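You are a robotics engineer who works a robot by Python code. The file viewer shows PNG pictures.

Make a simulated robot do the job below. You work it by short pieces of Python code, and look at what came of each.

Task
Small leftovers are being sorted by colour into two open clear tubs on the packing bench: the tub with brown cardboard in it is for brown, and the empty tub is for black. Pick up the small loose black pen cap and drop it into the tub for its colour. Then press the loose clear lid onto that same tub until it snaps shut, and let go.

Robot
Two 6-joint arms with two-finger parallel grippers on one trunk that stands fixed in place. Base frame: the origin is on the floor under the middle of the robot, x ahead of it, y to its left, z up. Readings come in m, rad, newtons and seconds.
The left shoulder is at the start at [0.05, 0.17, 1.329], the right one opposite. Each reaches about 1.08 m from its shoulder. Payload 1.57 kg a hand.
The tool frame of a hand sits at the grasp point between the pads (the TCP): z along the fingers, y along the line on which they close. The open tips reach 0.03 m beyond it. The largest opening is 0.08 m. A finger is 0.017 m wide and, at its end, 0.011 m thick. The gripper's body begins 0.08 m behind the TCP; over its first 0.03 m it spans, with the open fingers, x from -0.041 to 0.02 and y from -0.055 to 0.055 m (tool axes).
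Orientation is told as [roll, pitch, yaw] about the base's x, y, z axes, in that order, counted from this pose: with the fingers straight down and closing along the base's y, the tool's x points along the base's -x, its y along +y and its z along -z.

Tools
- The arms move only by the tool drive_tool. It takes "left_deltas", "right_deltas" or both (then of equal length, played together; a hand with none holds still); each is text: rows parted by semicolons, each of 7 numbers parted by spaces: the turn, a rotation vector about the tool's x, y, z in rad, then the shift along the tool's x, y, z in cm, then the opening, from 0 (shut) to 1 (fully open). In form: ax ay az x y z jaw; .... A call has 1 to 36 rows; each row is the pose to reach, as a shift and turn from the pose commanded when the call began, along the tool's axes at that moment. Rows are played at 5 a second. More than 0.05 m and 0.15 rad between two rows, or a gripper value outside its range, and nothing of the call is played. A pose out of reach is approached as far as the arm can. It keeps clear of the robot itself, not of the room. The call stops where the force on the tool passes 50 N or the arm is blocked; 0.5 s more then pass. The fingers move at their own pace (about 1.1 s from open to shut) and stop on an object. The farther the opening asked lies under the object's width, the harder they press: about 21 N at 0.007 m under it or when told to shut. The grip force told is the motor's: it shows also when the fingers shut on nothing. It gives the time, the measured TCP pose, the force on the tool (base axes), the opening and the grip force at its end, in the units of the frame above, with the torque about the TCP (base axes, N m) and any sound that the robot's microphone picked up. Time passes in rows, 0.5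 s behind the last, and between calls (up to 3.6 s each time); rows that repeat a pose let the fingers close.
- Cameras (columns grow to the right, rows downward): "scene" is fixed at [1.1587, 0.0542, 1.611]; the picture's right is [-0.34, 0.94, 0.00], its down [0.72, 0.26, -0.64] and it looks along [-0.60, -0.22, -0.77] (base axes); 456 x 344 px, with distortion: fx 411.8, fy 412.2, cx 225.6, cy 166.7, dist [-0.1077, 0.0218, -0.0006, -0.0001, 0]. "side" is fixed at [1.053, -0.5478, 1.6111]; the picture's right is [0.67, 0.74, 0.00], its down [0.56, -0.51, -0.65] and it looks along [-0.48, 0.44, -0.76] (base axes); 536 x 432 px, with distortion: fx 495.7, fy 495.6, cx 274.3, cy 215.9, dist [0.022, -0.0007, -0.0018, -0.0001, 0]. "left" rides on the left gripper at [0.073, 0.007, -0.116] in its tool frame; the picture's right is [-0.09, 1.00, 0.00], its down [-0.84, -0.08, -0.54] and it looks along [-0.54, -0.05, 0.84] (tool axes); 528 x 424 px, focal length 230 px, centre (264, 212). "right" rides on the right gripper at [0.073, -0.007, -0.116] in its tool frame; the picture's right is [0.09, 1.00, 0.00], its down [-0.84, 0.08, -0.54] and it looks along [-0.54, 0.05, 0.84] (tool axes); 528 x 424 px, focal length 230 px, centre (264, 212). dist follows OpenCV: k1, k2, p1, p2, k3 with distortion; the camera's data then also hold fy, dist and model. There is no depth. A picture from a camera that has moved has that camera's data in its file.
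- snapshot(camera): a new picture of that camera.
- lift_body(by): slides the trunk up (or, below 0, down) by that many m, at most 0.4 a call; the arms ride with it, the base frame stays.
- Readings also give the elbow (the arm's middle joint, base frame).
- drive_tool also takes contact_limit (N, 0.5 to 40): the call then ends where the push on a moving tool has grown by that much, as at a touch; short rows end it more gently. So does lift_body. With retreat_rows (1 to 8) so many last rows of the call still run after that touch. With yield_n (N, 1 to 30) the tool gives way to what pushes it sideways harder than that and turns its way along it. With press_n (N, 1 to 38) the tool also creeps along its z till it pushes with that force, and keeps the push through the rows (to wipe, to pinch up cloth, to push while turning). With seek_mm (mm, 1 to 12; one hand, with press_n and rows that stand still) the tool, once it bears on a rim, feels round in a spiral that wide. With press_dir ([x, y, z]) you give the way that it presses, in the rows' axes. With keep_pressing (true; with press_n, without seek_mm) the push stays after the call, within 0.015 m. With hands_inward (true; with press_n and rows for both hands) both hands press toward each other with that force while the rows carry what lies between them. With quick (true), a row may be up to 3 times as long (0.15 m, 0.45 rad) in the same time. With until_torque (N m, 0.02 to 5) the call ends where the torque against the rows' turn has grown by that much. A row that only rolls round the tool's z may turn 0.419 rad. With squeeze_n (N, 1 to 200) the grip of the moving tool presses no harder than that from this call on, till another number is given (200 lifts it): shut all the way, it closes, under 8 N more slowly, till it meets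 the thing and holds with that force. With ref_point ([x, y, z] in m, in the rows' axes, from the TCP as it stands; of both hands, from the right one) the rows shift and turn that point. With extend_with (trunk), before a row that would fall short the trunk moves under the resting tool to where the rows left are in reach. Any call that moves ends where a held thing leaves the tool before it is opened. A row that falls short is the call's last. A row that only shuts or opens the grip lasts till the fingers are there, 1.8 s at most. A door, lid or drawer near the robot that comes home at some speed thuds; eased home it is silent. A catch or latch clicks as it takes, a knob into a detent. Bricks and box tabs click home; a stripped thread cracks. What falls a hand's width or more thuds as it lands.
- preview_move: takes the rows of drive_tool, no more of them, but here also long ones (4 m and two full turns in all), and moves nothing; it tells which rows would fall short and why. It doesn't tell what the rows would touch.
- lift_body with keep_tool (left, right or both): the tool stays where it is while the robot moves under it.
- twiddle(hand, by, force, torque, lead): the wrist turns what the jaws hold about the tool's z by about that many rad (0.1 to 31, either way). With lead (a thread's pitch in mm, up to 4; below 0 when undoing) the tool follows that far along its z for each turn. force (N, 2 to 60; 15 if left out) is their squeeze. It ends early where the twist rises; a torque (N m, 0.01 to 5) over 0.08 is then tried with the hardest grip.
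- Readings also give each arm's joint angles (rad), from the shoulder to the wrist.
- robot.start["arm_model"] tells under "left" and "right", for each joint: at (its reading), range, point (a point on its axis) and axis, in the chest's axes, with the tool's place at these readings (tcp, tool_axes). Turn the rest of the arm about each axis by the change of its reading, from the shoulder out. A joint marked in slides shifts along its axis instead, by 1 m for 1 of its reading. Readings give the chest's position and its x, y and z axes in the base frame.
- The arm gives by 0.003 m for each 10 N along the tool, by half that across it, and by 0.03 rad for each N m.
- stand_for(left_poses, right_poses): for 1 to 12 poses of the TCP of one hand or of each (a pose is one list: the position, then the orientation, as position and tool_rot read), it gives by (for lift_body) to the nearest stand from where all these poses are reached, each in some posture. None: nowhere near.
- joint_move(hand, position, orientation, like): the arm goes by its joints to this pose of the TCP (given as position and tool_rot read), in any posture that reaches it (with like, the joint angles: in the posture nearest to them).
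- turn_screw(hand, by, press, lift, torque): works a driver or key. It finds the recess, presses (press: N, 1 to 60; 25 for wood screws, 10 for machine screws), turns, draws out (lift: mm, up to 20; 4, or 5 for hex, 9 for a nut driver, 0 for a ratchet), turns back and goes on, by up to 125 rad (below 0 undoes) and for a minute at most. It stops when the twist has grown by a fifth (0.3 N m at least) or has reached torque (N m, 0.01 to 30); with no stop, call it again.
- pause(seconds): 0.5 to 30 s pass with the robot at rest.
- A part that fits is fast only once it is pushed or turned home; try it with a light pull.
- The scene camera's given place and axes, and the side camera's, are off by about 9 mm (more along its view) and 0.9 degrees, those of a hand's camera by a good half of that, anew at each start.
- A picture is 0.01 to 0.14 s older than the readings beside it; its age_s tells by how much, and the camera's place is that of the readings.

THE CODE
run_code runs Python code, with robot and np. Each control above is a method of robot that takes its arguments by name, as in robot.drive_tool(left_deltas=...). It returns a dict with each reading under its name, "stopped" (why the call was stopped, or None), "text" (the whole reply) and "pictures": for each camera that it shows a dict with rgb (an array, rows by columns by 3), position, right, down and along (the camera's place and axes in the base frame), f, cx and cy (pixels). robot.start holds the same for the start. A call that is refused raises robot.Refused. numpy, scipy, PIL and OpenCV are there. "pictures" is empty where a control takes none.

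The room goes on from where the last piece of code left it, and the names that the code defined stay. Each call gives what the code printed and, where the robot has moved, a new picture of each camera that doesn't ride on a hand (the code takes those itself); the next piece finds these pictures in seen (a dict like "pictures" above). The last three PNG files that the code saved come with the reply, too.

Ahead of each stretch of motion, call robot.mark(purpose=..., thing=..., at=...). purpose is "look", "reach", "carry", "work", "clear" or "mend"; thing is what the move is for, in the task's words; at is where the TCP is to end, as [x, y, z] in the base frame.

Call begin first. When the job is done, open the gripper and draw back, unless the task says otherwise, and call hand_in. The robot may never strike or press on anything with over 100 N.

Request:
begin()

```text
The code runs in /workdir/runs/start0.
time_s: 0.0
left_position: [0.7936, 0.1687, 1.1093]
left_tool_rot: [0.0, -0.001, 0.002]
left_wrist_force: [-0.4, -0.1, 0.0]
left_ft_torque: [-0.01, 0.0, -0.04]
left_grip_width: 0.0802
left_grasp_force: 0.1
left_joint angles: [0.0, 0.0, 0.162, 0.18, 0.0, -1.571, 0.0]
left_elbow: [0.6906, 0.1708, 1.3292]
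right_position: [0.6148, -0.5051, 1.1078]
right_tool_rot: [-0.002, 0.0, 0.001]
right_wrist_force: [-0.7, 0.0, -0.1]
right_ft_torque: [-0.01, 0.02, -0.04]
right_grip_width: 0.0799
right_grasp_force: 0.0
right_joint angles: [0.536, 0.0, 0.129, 0.126, 0.0, -1.571, -0.536]
right_elbow: [0.5272, -0.456, 1.3297]
trunk travel left (down, up): [-0.834, 0.136]
chest position: [0.0007, -0.001, 1.3288]
chest axes: [[1.0, 0.0, -0.0007], [0.0, 1.0, 0.0005], [0.0007, -0.0005, 1.0]]
at 0 s; pictures: scene, side
```

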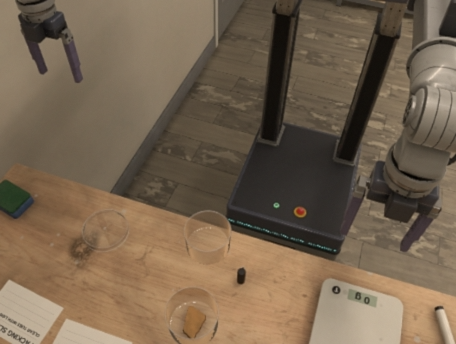

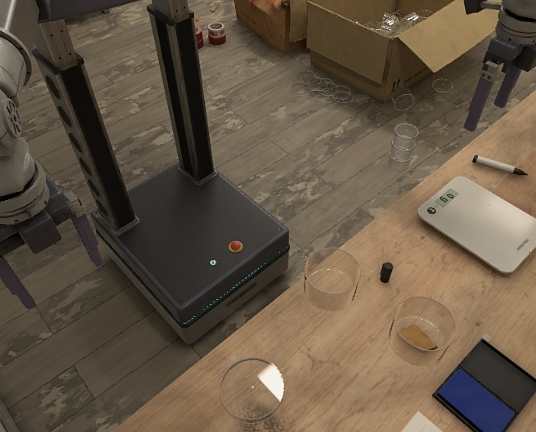

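```python
from PIL import Image
import cv2
print(robot.start.keys())
print(robot.start['text'])
print(robot.start['arm_model'])
P={}
for c in ['scene','side','left','right']:
    r=robot.snapshot(camera=c)
    p=r['pictures'][c]; P[c]=p
    print(c,{k:v for k,v in p.items() if k!='rgb'})
def save(p,name,box=None,s=3):
    im=Image.fromarray(p['rgb'])
    if box: im=im.crop(box)
    im=im.resize((int(im.width*s),int(im.height*s)),Image.BICUBIC); im.save(name)
save(P['scene'],'a.png',s=3);save(P['left'],'l.png',s=2);save(P['right'],'r.png',s=2)
```

```text
dict_keys(['stopped', 'text', 'time_s', 'left_position', 'left_tool_rot', 'left_wrist_force', 'left_ft_torque', 'left_grip_width', 'left_grasp_force', 'left_joint angles', 'left_elbow', 'right_position', 'right_tool_rot', 'right_wrist_force', 'right_ft_torque', 'right_grip_width', 'right_grasp_force', 'right_joint angles', 'right_elbow', 'trunk travel left (down, up)', 'chest position', 'chest axes', 'pictures', 'arm_model'])
time_s: 0.0
left_position: [0.7936, 0.1687, 1.1093]
left_tool_rot: [0.0, -0.001, 0.002]
left_wrist_force: [-0.4, -0.1, 0.0]
left_ft_torque: [-0.01, 0.0, -0.04]
left_grip_width: 0.0802
left_grasp_force: 0.1
left_joint angles: [0.0, 0.0, 0.162, 0.18, 0.0, -1.571, 0.0]
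left_elbow: [0.6906, 0.1708, 1.3292]
right_position: [0.6148, -0.5051, 1.1078]
right_tool_rot: [-0.002, 0.0, 0.001]
right_wrist_force: [-0.7, 0.0, -0.1]
right_ft_torque: [-0.01, 0.02, -0.04]
right_grip_width: 0.0799
right_grasp_force: 0.0
right_joint angles: [0.536, 0.0, 0.129, 0.126, 0.0, -1.571, -0.536]
right_elbow: [0.5272, -0.456, 1.3297]
trunk travel left (down, up): [-0.834, 0.136]
chest position: [0.0007, -0.001, 1.3288]
chest axes: [[1.0, 0.0, -0.0007], [0.0, 1.0, 0.0005], [0.0007, -0.0005, 1.0]]
{'left': {'at': [0.0, 0.0, 0.16214, 0.18029, 0.0, -1.57097, 0.0], 'range': [[-1.8675, 1.8675], [0.0, 0.0], [0.0, 0.24435], [0.0, 0.24435], [-2.86234, 2.86234], [-2.00713, 2.00713], [-3.00197, 3.00197]], 'point': [[0.0491, 0.1706, -0.1094], [0.0491, 0.1706, 0.0006], [0.4913, 0.1706, 0.001], [0.6916, 0.1706, 0.0011], [0.6916, 0.1706, 0.0011], [0.7916, 0.1706, 0.0012], [0.7917, 0.1706, -0.0638]], 'axis': [[-0.0007, 0.0005, 1.0], [0.0, 0.0, 0.0], [1.0, 0.0, 0.0007], [1.0, 0.0, 0.0007], [-1.0, 0.0, -0.0007], [0.0, -1.0, 0.0004], [-0.0006, 0.0004, 1.0]], 'slides': [False, False, True, True, False, False, False], 'tcp': [0.7918, 0.1705, -0.2188], 'tool_axes': [[-1.0, 0.0, -0.0006], [0.0, 1.0, -0.0004], [0.0006, -0.0004, -1.0]]}, 'right': {'at': [0.53582, 0.0, 0.1295, 0.12619, -0.00035, -1.5701, -0.53564], 'range': [[-1.8675, 1.8675], [0.0, 0.0], [0.0, 0.24435], [0.0, 0.24435], [-2.86234, 2.86234], [-2.00713, 2.00713], [-3.00197, 3.00197]], 'point': [[0.0491, -0.1694, -0.1092], [0.0491, -0.1694, 0.0008], [0.4011, -0.3784, 0.0011], [0.5269, -0.4531, 0.0013], [0.5269, -0.4531, 0.0013], [0.6129, -0.5042, 0.0014], [0.6129, -0.5042, -0.0636]], 'axis': [[0.0007, -0.0005, -1.0], [0.0, 0.0, 0.0], [0.8598, -0.5106, 0.0009], [0.8598, -0.5106, 0.0009], [0.8598, -0.5106, 0.0009], [-0.5106,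 -0.8598, 0.0004], [0.0011, -0.0011, -1.0]], 'slides': [False, False, True, True, False, False, False], 'tcp': [0.6131, -0.5044, -0.2187], 'tool_axes': [[-1.0, 0.0002, -0.0011], [0.0002, 1.0, -0.0011], [0.0011, -0.0011, -1.0]]}}
scene {'position': array([1.1587, 0.0542, 1.611 ]), 'right': array([-0.3449,  0.9386,  0.    ]), 'down': array([ 0.7194,  0.2644, -0.6423]), 'along': array([-0.6029, -0.2216, -0.7665]), 'f': 411.8, 'cx': 225.6, 'cy': 166.7, 'fy': 412.2, 'dist': array([-1.077e-01,  2.180e-02, -6.000e-04, -1.000e-04,  0.000e+00]), 'model': 'radial', 'age_s': 0.021}
side {'position': array([ 1.053 , -0.5478,  1.6111]), 'right': array([0.6747, 0.7381, 0.    ]), 'down': array([ 0.5623, -0.5139, -0.6479]), 'along': array([-0.4782,  0.4371, -0.7617]), 'f': 495.7, 'cx': 274.3, 'cy': 215.9, 'fy': 495.6, 'dist': array([ 0.022 , -0.0007, -0.0018, -0.0001,  0.    ]), 'model': 'radial', 'age_s': 0.037}
left {'position': array([0.7216, 0.1761, 1.2236]), 'right': array([9.270e-02, 9.956e-01, 2.000e-04]), 'down': array([ 0.837 , -0.0781,  0.5416]), 'along': array([ 0.5392, -0.05  , -0.8406]), 'f': 229.7, 'cx': 264.0, 'cy': 212.0, 'age_s': 0.031}
right {'position': array([ 0.5421, -0.5109,  1.2233]), 'right': array([-9.220e-02,  9.958e-01,  5.000e-04]), 'down': array([0.8369, 0.0772, 0.542 ]), 'along': array([ 0.5396,  0.0505, -0.8404]), 'f': 229.7, 'cx': 264.0, 'cy': 212.0, 'age_s': 0.015}
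at 0 s; pictures: a.png, l.png, r.png
```

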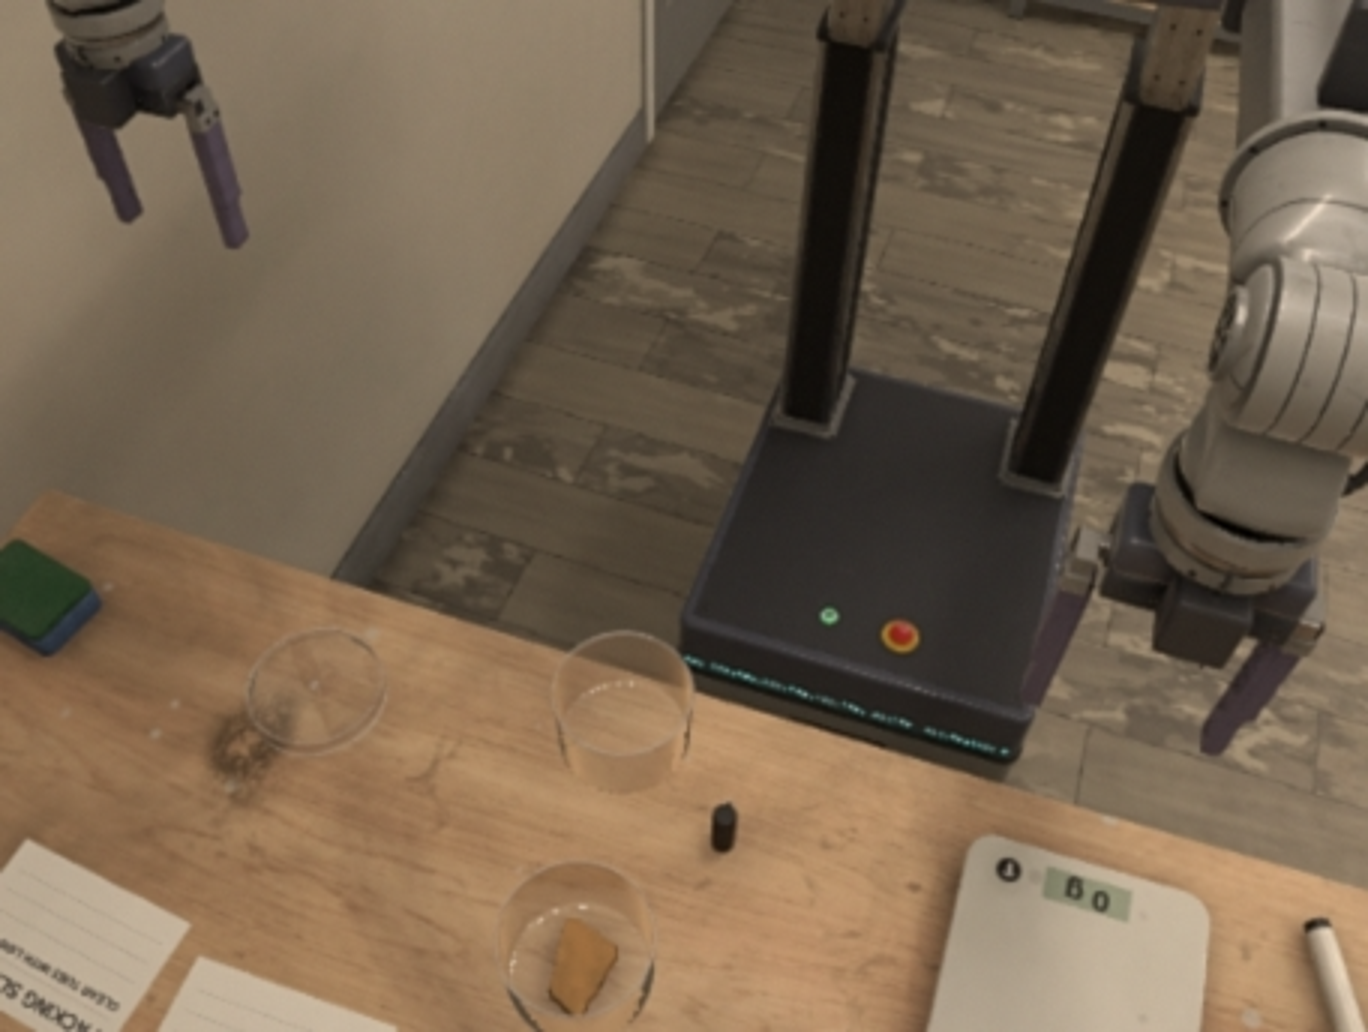

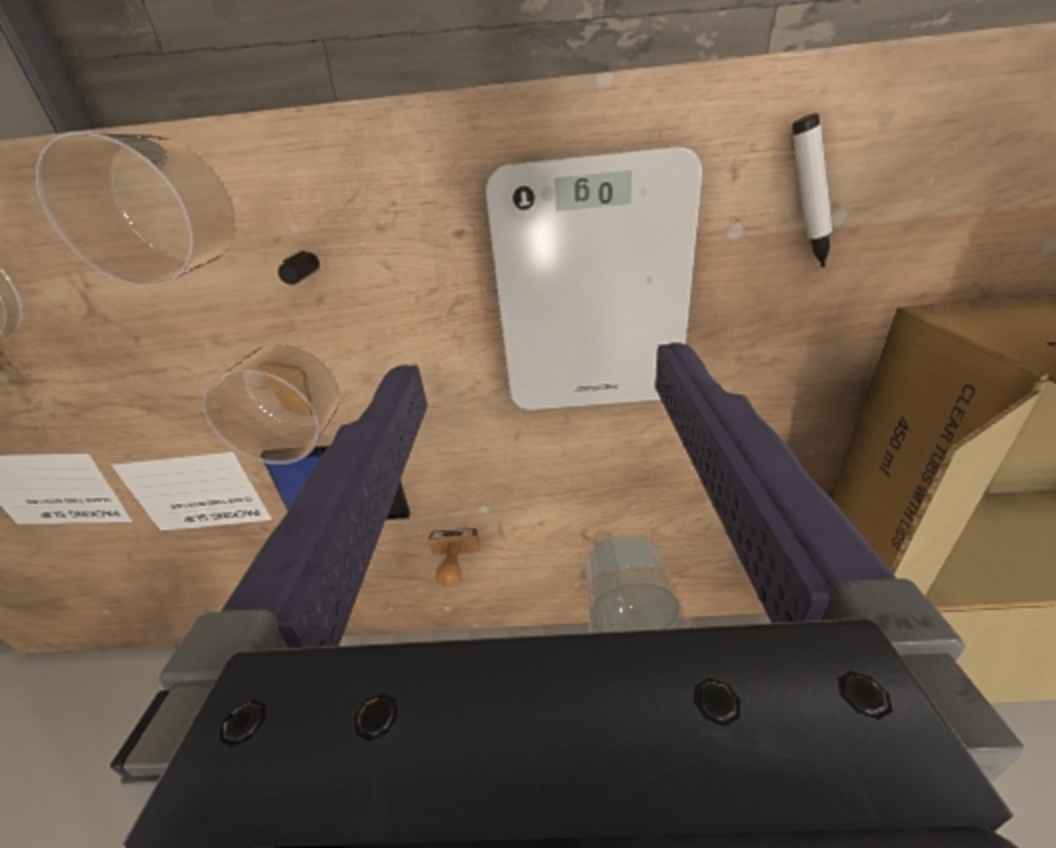

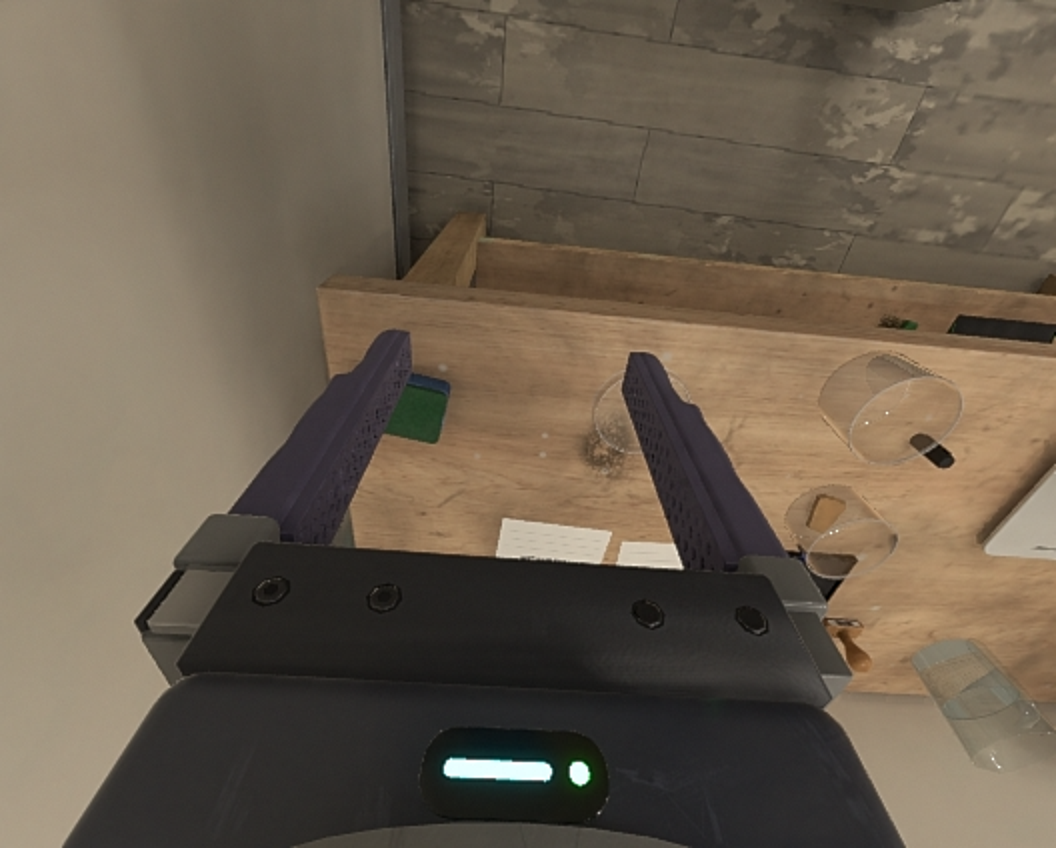

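```python
def avg(c,n=6):
    ps=[robot.snapshot(camera=c)['pictures'][c] for _ in range(n)]
    p=dict(ps[-1]); p['rgb']=np.mean([q['rgb'].astype(float) for q in ps],0).round().astype(np.uint8); return p
for c in P: P[c]=avg(c)
save(P['scene'],'a.png',(60,195,270,344),6)
save(P['side'],'b.png',(200,230,480,432),5)
save(P['left'],'l.png',(0,50,200,250),6)
```

```text
at 0 s; pictures: a.png, b.png, l.png
```

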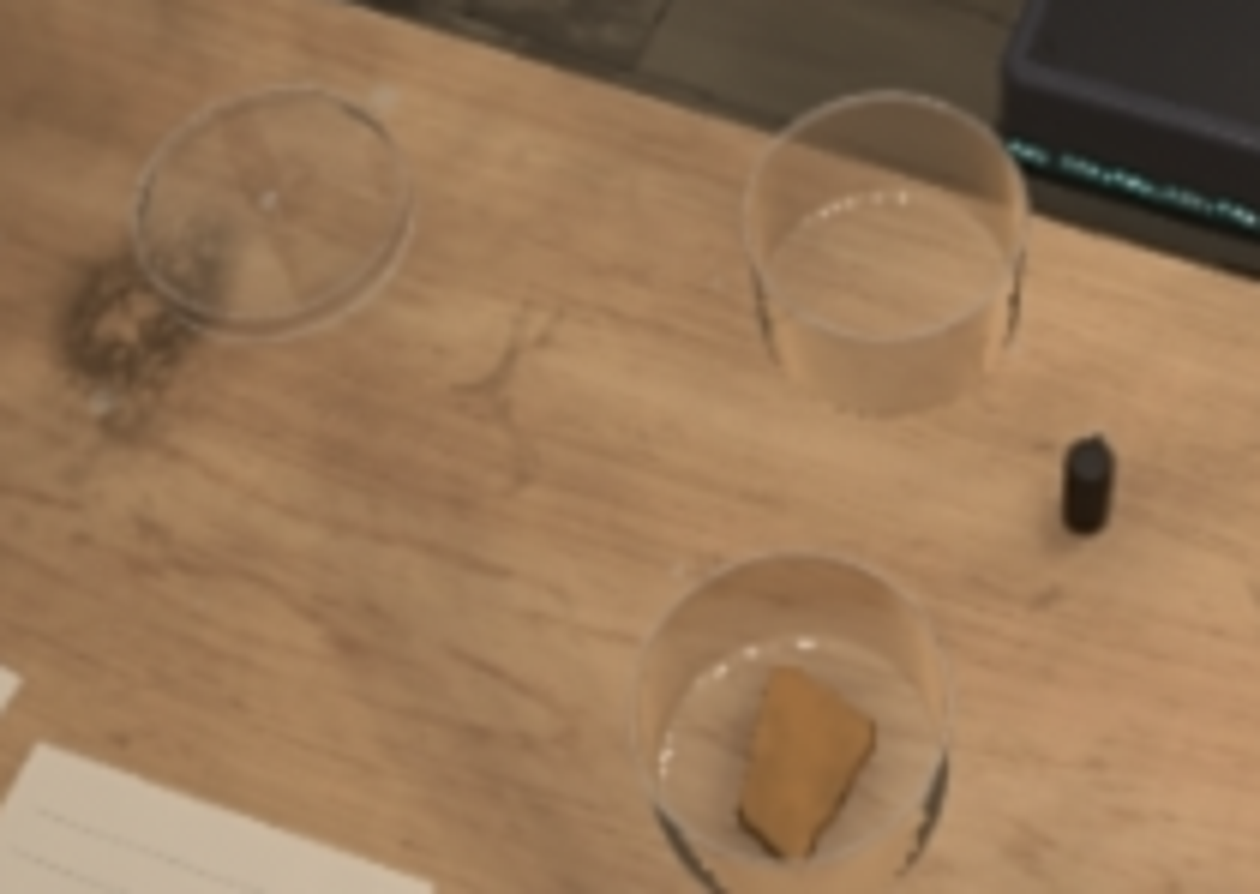

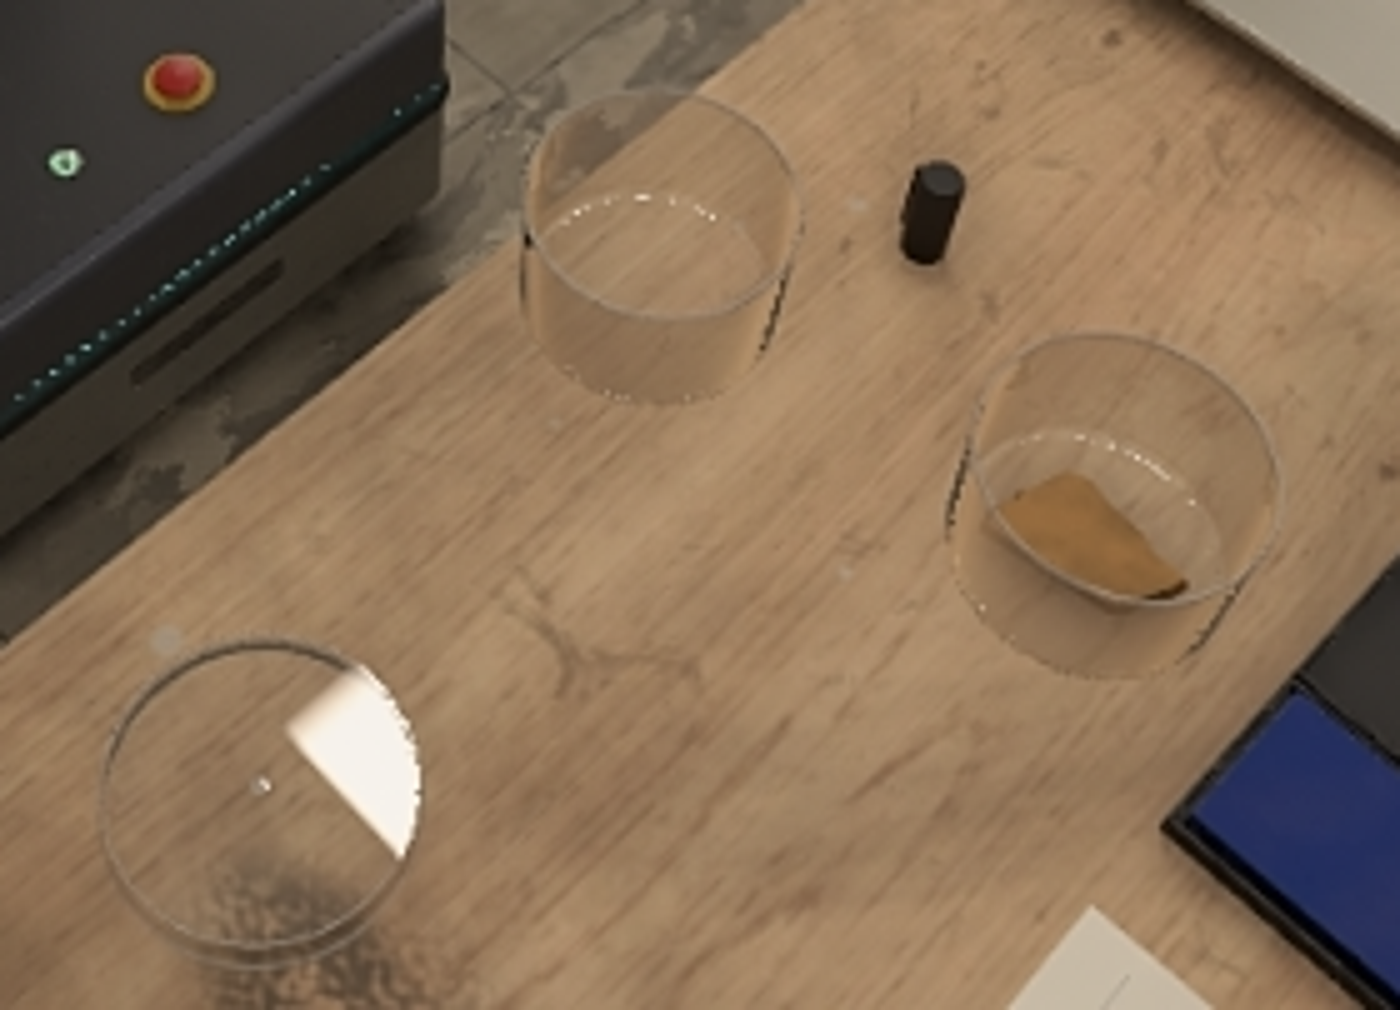

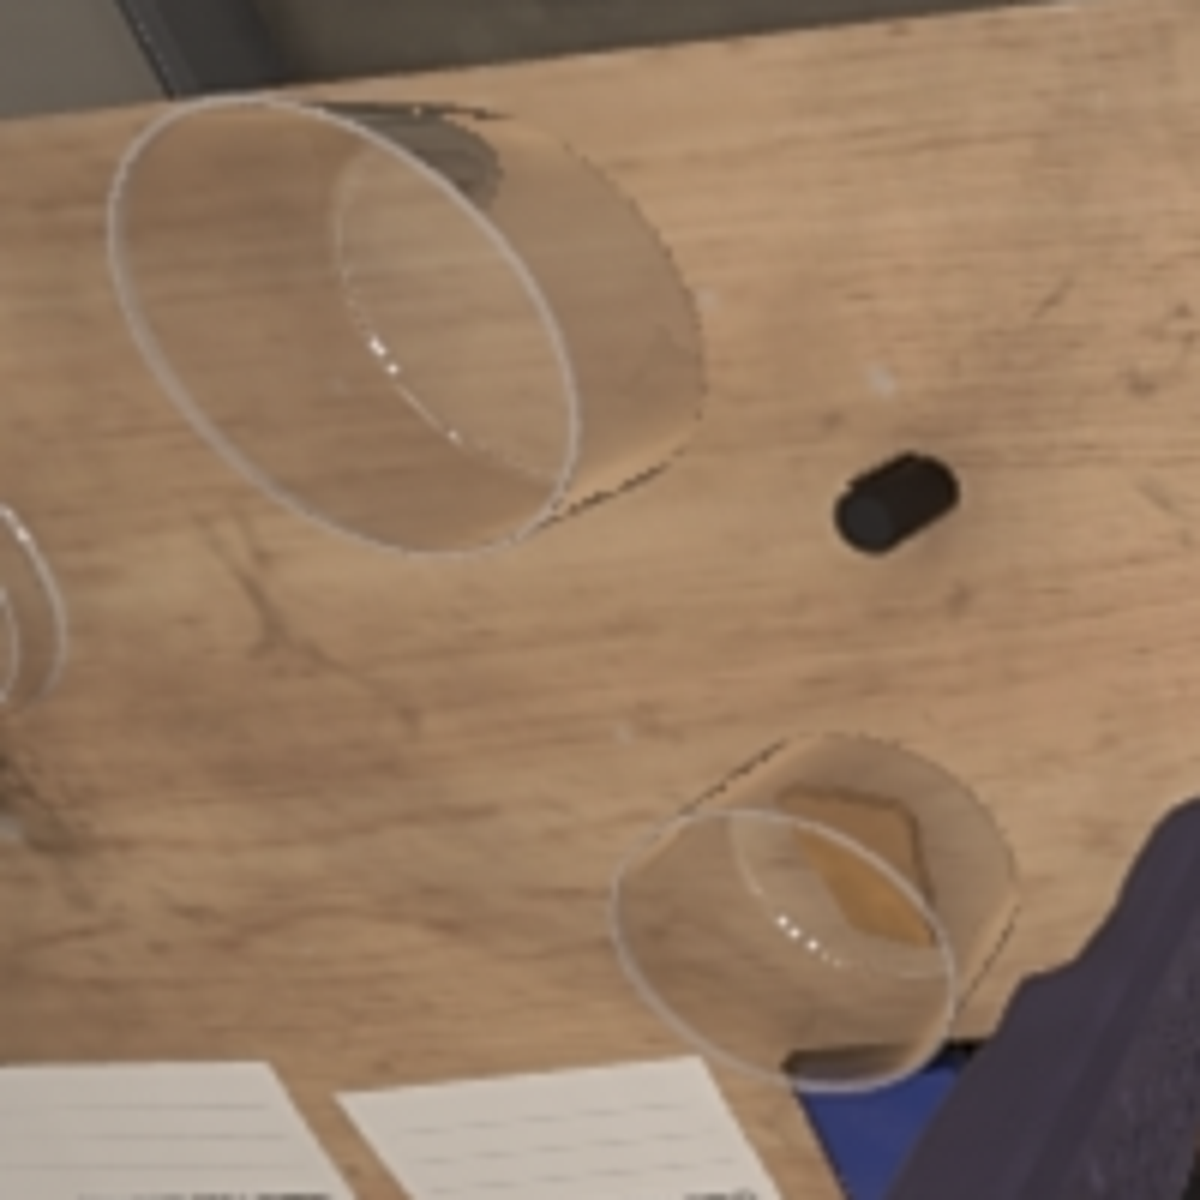

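```python
from scipy.spatial.transform import Rotation as Rot
from scipy.optimize import least_squares
def camR(p):
    M=np.array([p['right'],p['down'],p['along']],float)
    u,s,vt=np.linalg.svd(M); return u@vt
def KD(p):
    K=np.array([[p['f'],0,p['cx']],[0,p.get('fy',p['f']),p['cy']],[0,0,1.]]); return K,np.array(p.get('dist',np.zeros(5)),float)
def ray(p,uv):
    K,D=KD(p); n=cv2.undistortPoints(np.array(uv,float).reshape(-1,1,2),K,D).reshape(-1,2)
    d=np.c_[n,np.ones(len(n))]@camR(p); return d/np.linalg.norm(d,axis=1,keepdims=True)
def proj(p,X):
    K,D=KD(p); Xc=(np.atleast_2d(X)-p['position'])@camR(p).T
    return cv2.projectPoints(Xc,np.zeros(3),np.zeros(3),K,D)[0].reshape(-1,2)
def onz(p,uv,z):
    d=ray(p,uv); t=(z-p['position'][2])/d[:,2]; return p['position']+d*t[:,None]
def tri(obs):
    A=np.zeros((3,3));b=np.zeros(3)
    for p,uv in obs:
        d=ray(p,uv)[0];M=np.eye(3)-np.outer(d,d);A+=M;b+=M@p['position']
    X=np.linalg.solve(A,b); return X,[np.round(proj(p,X)[0]-uv,1) for p,uv in obs]
sc=lambda x,y:np.array([60+x/6,195+y/6]); sd=lambda x,y:np.array([200+x/5,230+y/5]); lf=lambda x,y:np.array([x/6,50+y/6])
np.set_printoptions(precision=4,suppress=True)
print('captop',tri([(P['scene'],sc(1090,461)),(P['side'],sd(939,179)),(P['left'],lf(864,518))]))
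print('lidc',tri([(P['scene'],sc(268,200)),(P['side'],sd(260,786))]))
print('spot',tri([(P['scene'],sc(384,98)),(P['side'],sd(166,640))]))
print('spot2',tri([(P['scene'],sc(682,570)),(P['side'],sd(846,572)),(P['left'],lf(625,735))]))
save(P['right'],'r.png',(280,160,500,310),6)
save(P['side'],'b.png',s=2.5)
save(P['left'],'l.png',(0,0,528,300),s=3)
```

```text
captop (array([ 0.8033, -0.0348,  0.8405]), [array([3.3, 1.8]), array([-1.5,  0.8]), array([-3.5,  0.9])])
lidc (array([ 0.8012, -0.3664,  0.822 ]), [array([-0.,  0.]), array([-0. , -0.1])])
spot (array([ 0.7378, -0.3543,  0.809 ]), [array([ 0.1, -0.2]), array([0.1, 0.2])])
spot2 (array([ 0.8731, -0.161 ,  0.7987]), [array([2. , 2.1]), array([-1.7, -0. ]), array([-2.3,  0.7])])
at 0 s; pictures: r.png, b.png, l.png
```

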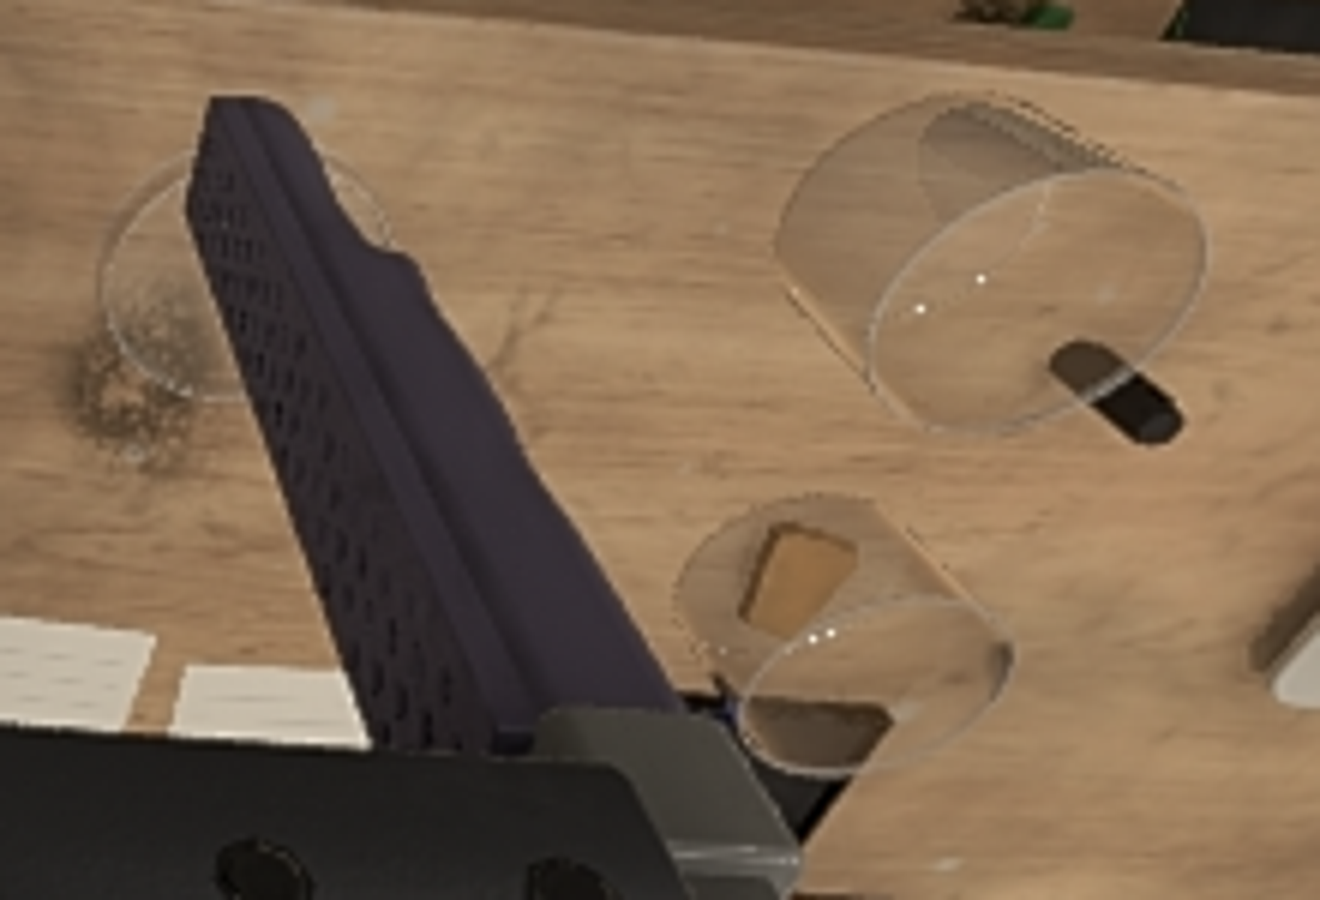

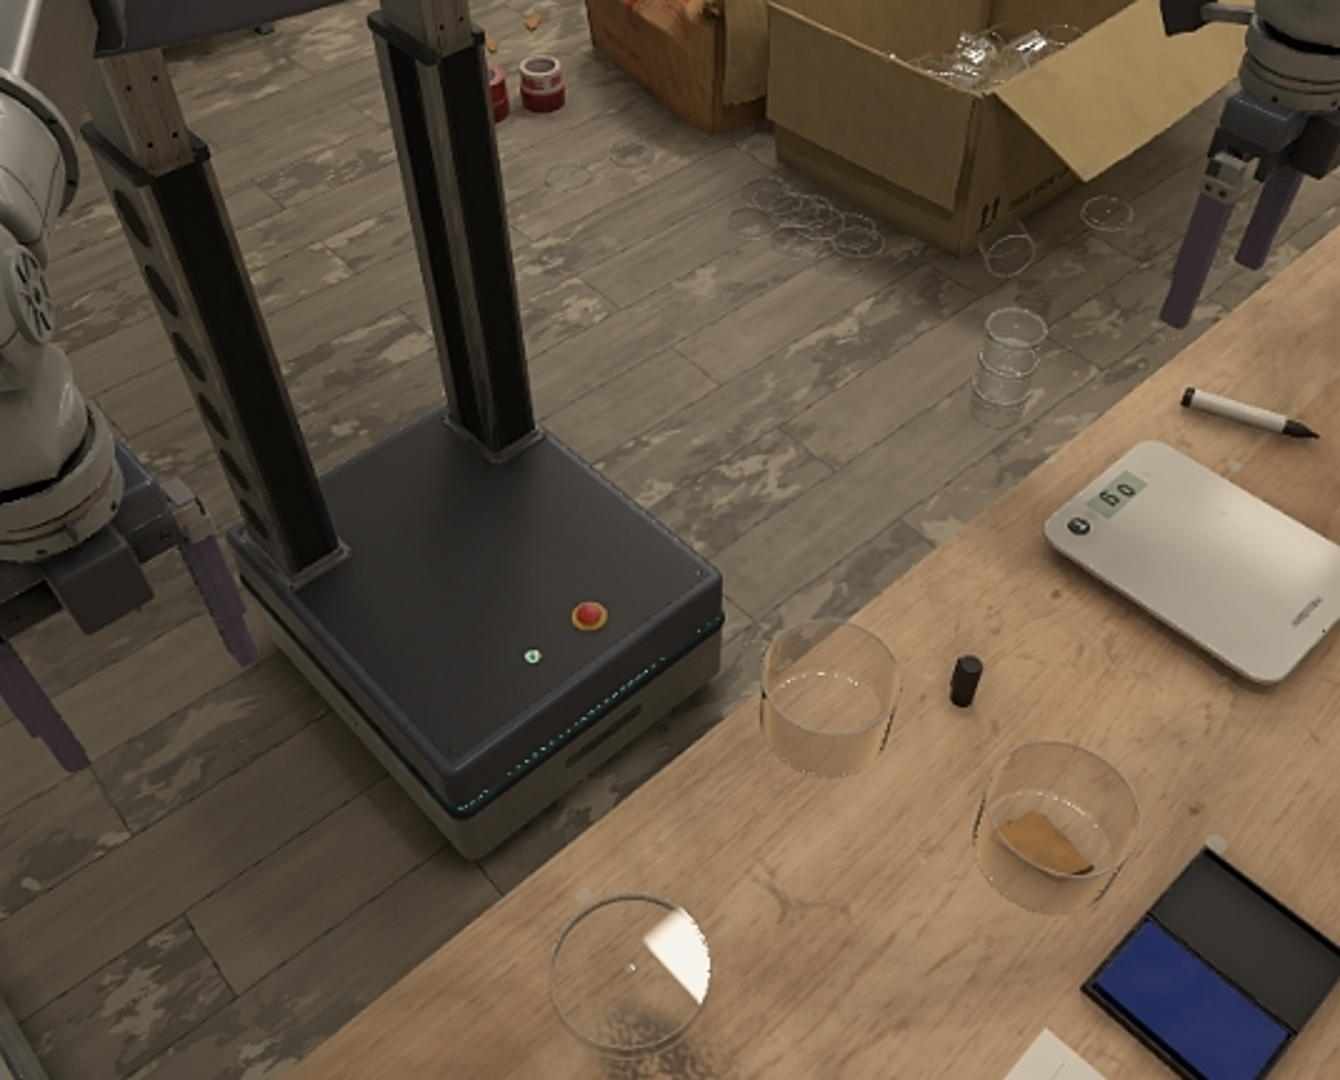

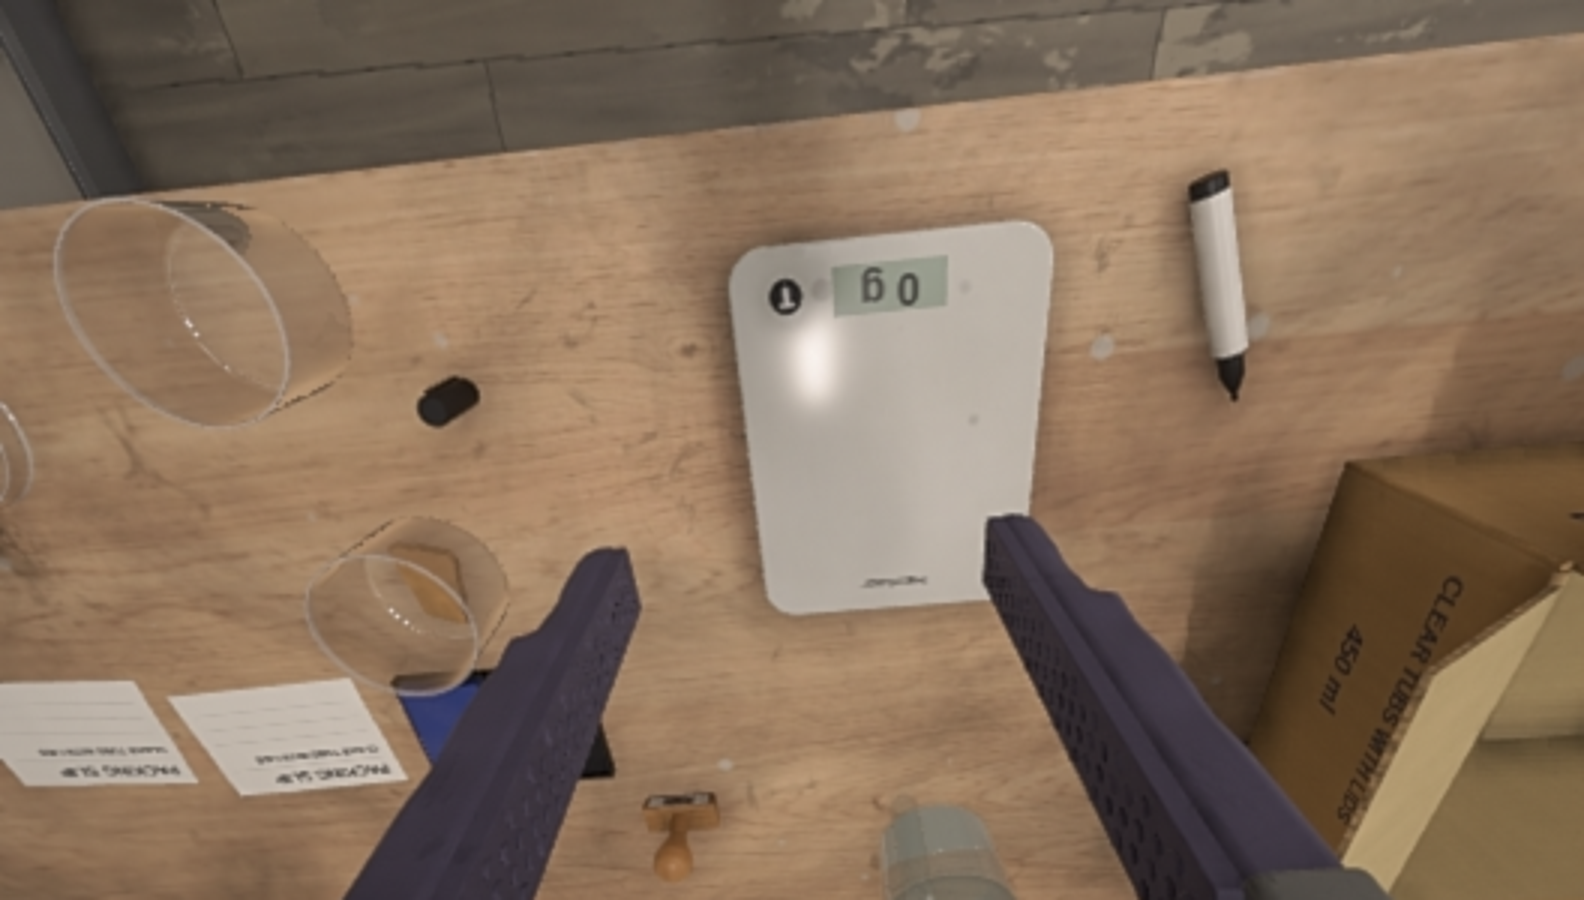

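```python
rt=lambda x,y:np.array([280+x/6,160+y/6])
sd25=lambda x,y:np.array([x/2.5,y/2.5]); lf3=lambda x,y:np.array([x/3,y/3]); sc3=lambda x,y:np.array([x/3,y/3]); rt2=lambda x,y:np.array([x/2,y/2])
pts={ # name:(on table?, obs)
'captop':(0,dict(scene=sc(1090,461),side=sd(939,179),left=lf(864,518),right=rt(1160,424))),
'lidc':(0,dict(scene=sc(268,200),side=sd(260,786))),
'spot':(1,dict(scene=sc(384,98),side=sd(166,640),right=rt(318,108))),
'spot2':(1,dict(scene=sc(682,570),side=sd(846,572),left=lf(625,735),right=rt(688,468))),
'spot3':(1,dict(side=sd(857,205),left=lf(881,380),right=rt(1106,293))),
'spot4':(1,dict(side=sd(553,424),scene=sc(716,281),right=rt(722,229))),
'spot5':(1,dict(scene=sc(100,404),right=rt(132,455),left=lf(6,828))),
'knot':(1,dict(side=sd(1113,38),left=lf(1139,381),scene=sc3(913,886))),
'btn':(0,dict(side=sd25(1078,526),left=lf3(786,296),scene=sc3(1008,869))),
'spot6':(1,dict(side=sd25(1234,466),left=lf3(1102,346),scene=sc3(1251,1018))),
'spot7':(1,dict(left=lf3(906,119),scene=sc3(1110,820))),
'paper':(1,dict(side=sd(1093,906),left=lf(699,1056))),
'paper2':(1,dict(scene=sc3(200,957),left=lf(337,1094),right=rt(183,665))),
'paper3':(1,dict(scene=sc3(190,926),left=lf(268,1062),right=rt(156,635))),
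}
circ={
'tubrim':dict(scene=[sc(*q) for q in [(890,92),(800,120),(748,210),(780,295),(885,341),(985,300),(1026,215),(990,128)]],
 side=[sd(*q) for q in [(660,87),(560,122),(527,200),(570,285),(670,319),(765,290),(802,210),(760,122)]],
 left=[lf(*q) for q in [(240,99),(150,130),(112,230),(150,360),(270,490),(440,555),(540,520),(577,420),(530,280),(400,152)]],
 right=[rt(*q) for q in [(1090,170),(970,208),(890,290),(871,360),(910,420),(980,434),(1100,392),(1185,315),(1207,250),(1170,187)]]),
'tub2rim':dict(scene=[sc(*q) for q in [(800,553),(690,595),(637,715),(690,835),(900,825),(950,715),(910,600)]],
 side=[sd(*q) for q in [(1100,333),(1010,365),(973,450),(1030,555),(1150,602),(1250,565),(1282,490),(1225,378)]],
 left=[lf(*q) for q in [(740,810),(650,840),(614,910),(680,1025),(840,1088),(930,1055),(953,985),(880,865)]],
 right=[rt(*q) for q in [(930,601),(810,637),(738,715),(770,763),(830,773),(950,735),(1013,660)]]),
'lidtop':dict(side=[sd(*q) for q in [(255,640),(140,685),(103,790),(150,905),(255,945),(370,905),(421,790),(375,680)]],
 scene=[sc(*q) for q in [(290,86),(180,128),(135,215),(170,297),(255,322),(360,282),(411,195),(380,118)]],
 right=[rt(*q) for q in [(107,285),(130,355),(200,398),(135,210),(180,175)]]),
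}
cams=['scene','side','left','right']
def adj(p,d):
    q=dict(p); R=Rot.from_rotvec(d[3:]).as_matrix(); M=camR(p)@R.T
    q['position']=p['position']+d[:3]; q['right'],q['down'],q['along']=M; return q
def circres(p,uvs,c):
    th=np.linspace(0,2*np.pi,721); X=np.c_[c[0]+c[3]*np.cos(th),c[1]+c[3]*np.sin(th),np.full_like(th,c[2])]
    U=proj(p,X); out=[]
    for uv in uvs:
        i=np.argmin(((U[:-1]-uv)**2).sum(1)); t=U[i+1]-U[i]; t/=np.linalg.norm(t); e=uv-U[i]; out.append(t[0]*e[1]-t[1]*e[0])
    return np.array(out)
names=list(pts); cn=list(circ)
x0=np.r_[np.zeros(24),0.805,np.concatenate([tri([(P[c],uv) for c,uv in pts[n][1].items()])[0] for n in names]),[0.77,-0.12,0.87,0.05],[0.91,-0.07,0.87,0.05],[0.80,-0.366,0.82,0.05]]
def unpack(x):
    C={c:adj(P[c],x[6*i:6*i+6]) for i,c in enumerate(cams)}
    return C,x[24],dict(zip(names,x[25:25+3*len(names)].reshape(-1,3))),dict(zip(cn,x[25+3*len(names):].reshape(-1,4)))
def res(x):
    C,zt,X,Ci=unpack(x); r=[]
    for i,c in enumerate(cams):
        k=1 if i<2 else .55
        r+=list(x[6*i:6*i+3]/(.0055*k))+list(x[6*i+3:6*i+6]/(.009*k))
    for n in names:
        for c,uv in pts[n][1].items(): r+=list((proj(C[c],X[n])[0]-uv)/.5)
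        if pts[n][0]: r.append((X[n][2]-zt)/.0004)
    for n in cn:
        for c,uvs in circ[n].items(): r+=list(circres(C[c],uvs,Ci[n])/.6)
    return np.array(r)
s=least_squares(res,x0,loss='soft_l1',x_scale=0.01)
C,zt,X,Ci=unpack(s.x); print(s.cost,len(s.fun),zt); print(s.x[:24].reshape(4,6)); print(X);print(Ci)
cov=np.linalg.inv(s.jac.T@s.jac); print(np.sqrt(np.diag(cov))[24:31]); print(np.round(s.fun,1))
save(P['side'],'b.png',(212,350,292,430),14)
save(P['scene'],'a.png',(75,203,137,258),18)
save(P['left'],'l.png',(0,120,50,180),16)
```

```text
108.86341589091147 204 0.7917609218152454
[[ 0.0055 -0.0001  0.0067  0.0114 -0.0023 -0.0175]
 [-0.0018  0.0023 -0.0068 -0.0006  0.0054 -0.0057]
 [ 0.0002 -0.0008 -0.0067  0.0006  0.0034  0.0021]
 [-0.0009  0.0001  0.0068  0.0015 -0.0046  0.0056]]
{'captop': array([ 0.8015, -0.0282,  0.835 ]), 'lidc': array([ 0.7927, -0.3605,  0.8051]), 'spot': array([ 0.7277, -0.3475,  0.7917]), 'spot2': array([ 0.8707, -0.1552,  0.7918]), 'spot3': array([ 0.7731, -0.0321,  0.7917]), 'spot4': array([ 0.7598, -0.1889,  0.7918]), 'spot5': array([ 0.8854, -0.383 ,  0.7917]), 'knot': array([0.7891, 0.1072, 0.7917]), 'btn': array([0.7661, 0.1676, 0.8108]), 'spot6': array([0.8109, 0.3467, 0.7917]), 'spot7': array([0.6953, 0.2346, 0.7918]), 'paper': array([ 0.9996, -0.187 ,  0.7919]), 'paper2': array([ 1.0042, -0.3358,  0.7917]), 'paper3': array([ 0.9874, -0.3532,  0.7917])}
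{'tubrim': array([ 0.7463, -0.1234,  0.8574,  0.0501]), 'tub2rim': array([ 0.9233, -0.0883,  0.8577,  0.0499]), 'lidtop': array([ 0.792 , -0.3594,  0.8041,  0.0523])}
[0.007  0.0027 0.0025 0.0068 0.0029 0.0026 0.0073]
[ 1.  -0.   1.2  1.3 -0.3 -1.9 -0.3  0.4 -1.2 -0.1  0.6 -0.6  0.1 -0.3
 -2.2  0.1  0.7  0.4 -0.3  0.   2.2  0.3 -0.9  1.1  0.7 -0.8  0.4  0.2
 -0.1  0.1 -0.4 -0.   0.1 -0.1  0.   0.1 -0.1 -0.9  0.3  0.1  0.1  0.1
 -0.1 -0.2  0.5  0.  -0.5  0.1 -0.6 -0.7  0.3  0.1  0.4 -0.1 -0.3 -0.1
 -0.   0.  -0.1  0.4 -0.2  0.1  0.  -0.6 -0.5  0.1  0.2 -0.3 -0.1 -0.1
  0.1  0.4 -0.  -2.8  0.  76.8  3.7 -0.2 -1.5 -0.   0.7  0.2 -0.9 -0.4
  0.7  0.1  0.  -0.3 -0.4 -0.   0.3  0.1 -0.   0.   0.1 -0.  -0.1 -0.
 -0.5  0.3  0.9 -0.1  0.2 -0.5 -0.  -0.  -0.2  0.7  0.  -0.1  0.4 -0.1
  0.  -0.  -0.5  0.5 -0.   0.8  0.5 -0.5 -0.7  0.5 -0.7 -0.5  0.9  0.7
 -0.  -0.5  0.8  0.2  0.4 -0.3  1.3 -0.2 -0.  -0.3  0.2 -0.1 -0.1 -0.2
  0.2  0.4 -0.2  0.3  1.3 -0.1 -0.6  0.2  0.8 -0.1 -0.1 -0.5 -0.8  0.7
  0.  -1.4  0.1  0.7 -0.4  0.4 -0.  -0.6  0.5  0.6  0.  -0.6  0.5  1.2
  0.4 -0.7  0.3 -0.6  0.1  0.2 -0.7 -0.5 -0.2 -1.   1.1  0.2 -0.5 -1.1
 -0.1 -2.3  1.4 -0.4 -0.4 -0.9  0.7  0.  -0.9  0.2  0.6  0.2  0.3 -0.
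  0.2  0.8  0.1 -0.6 -0.3  1.   0.6  0.2]
at 0 s; pictures: b.png, a.png, l.png
```

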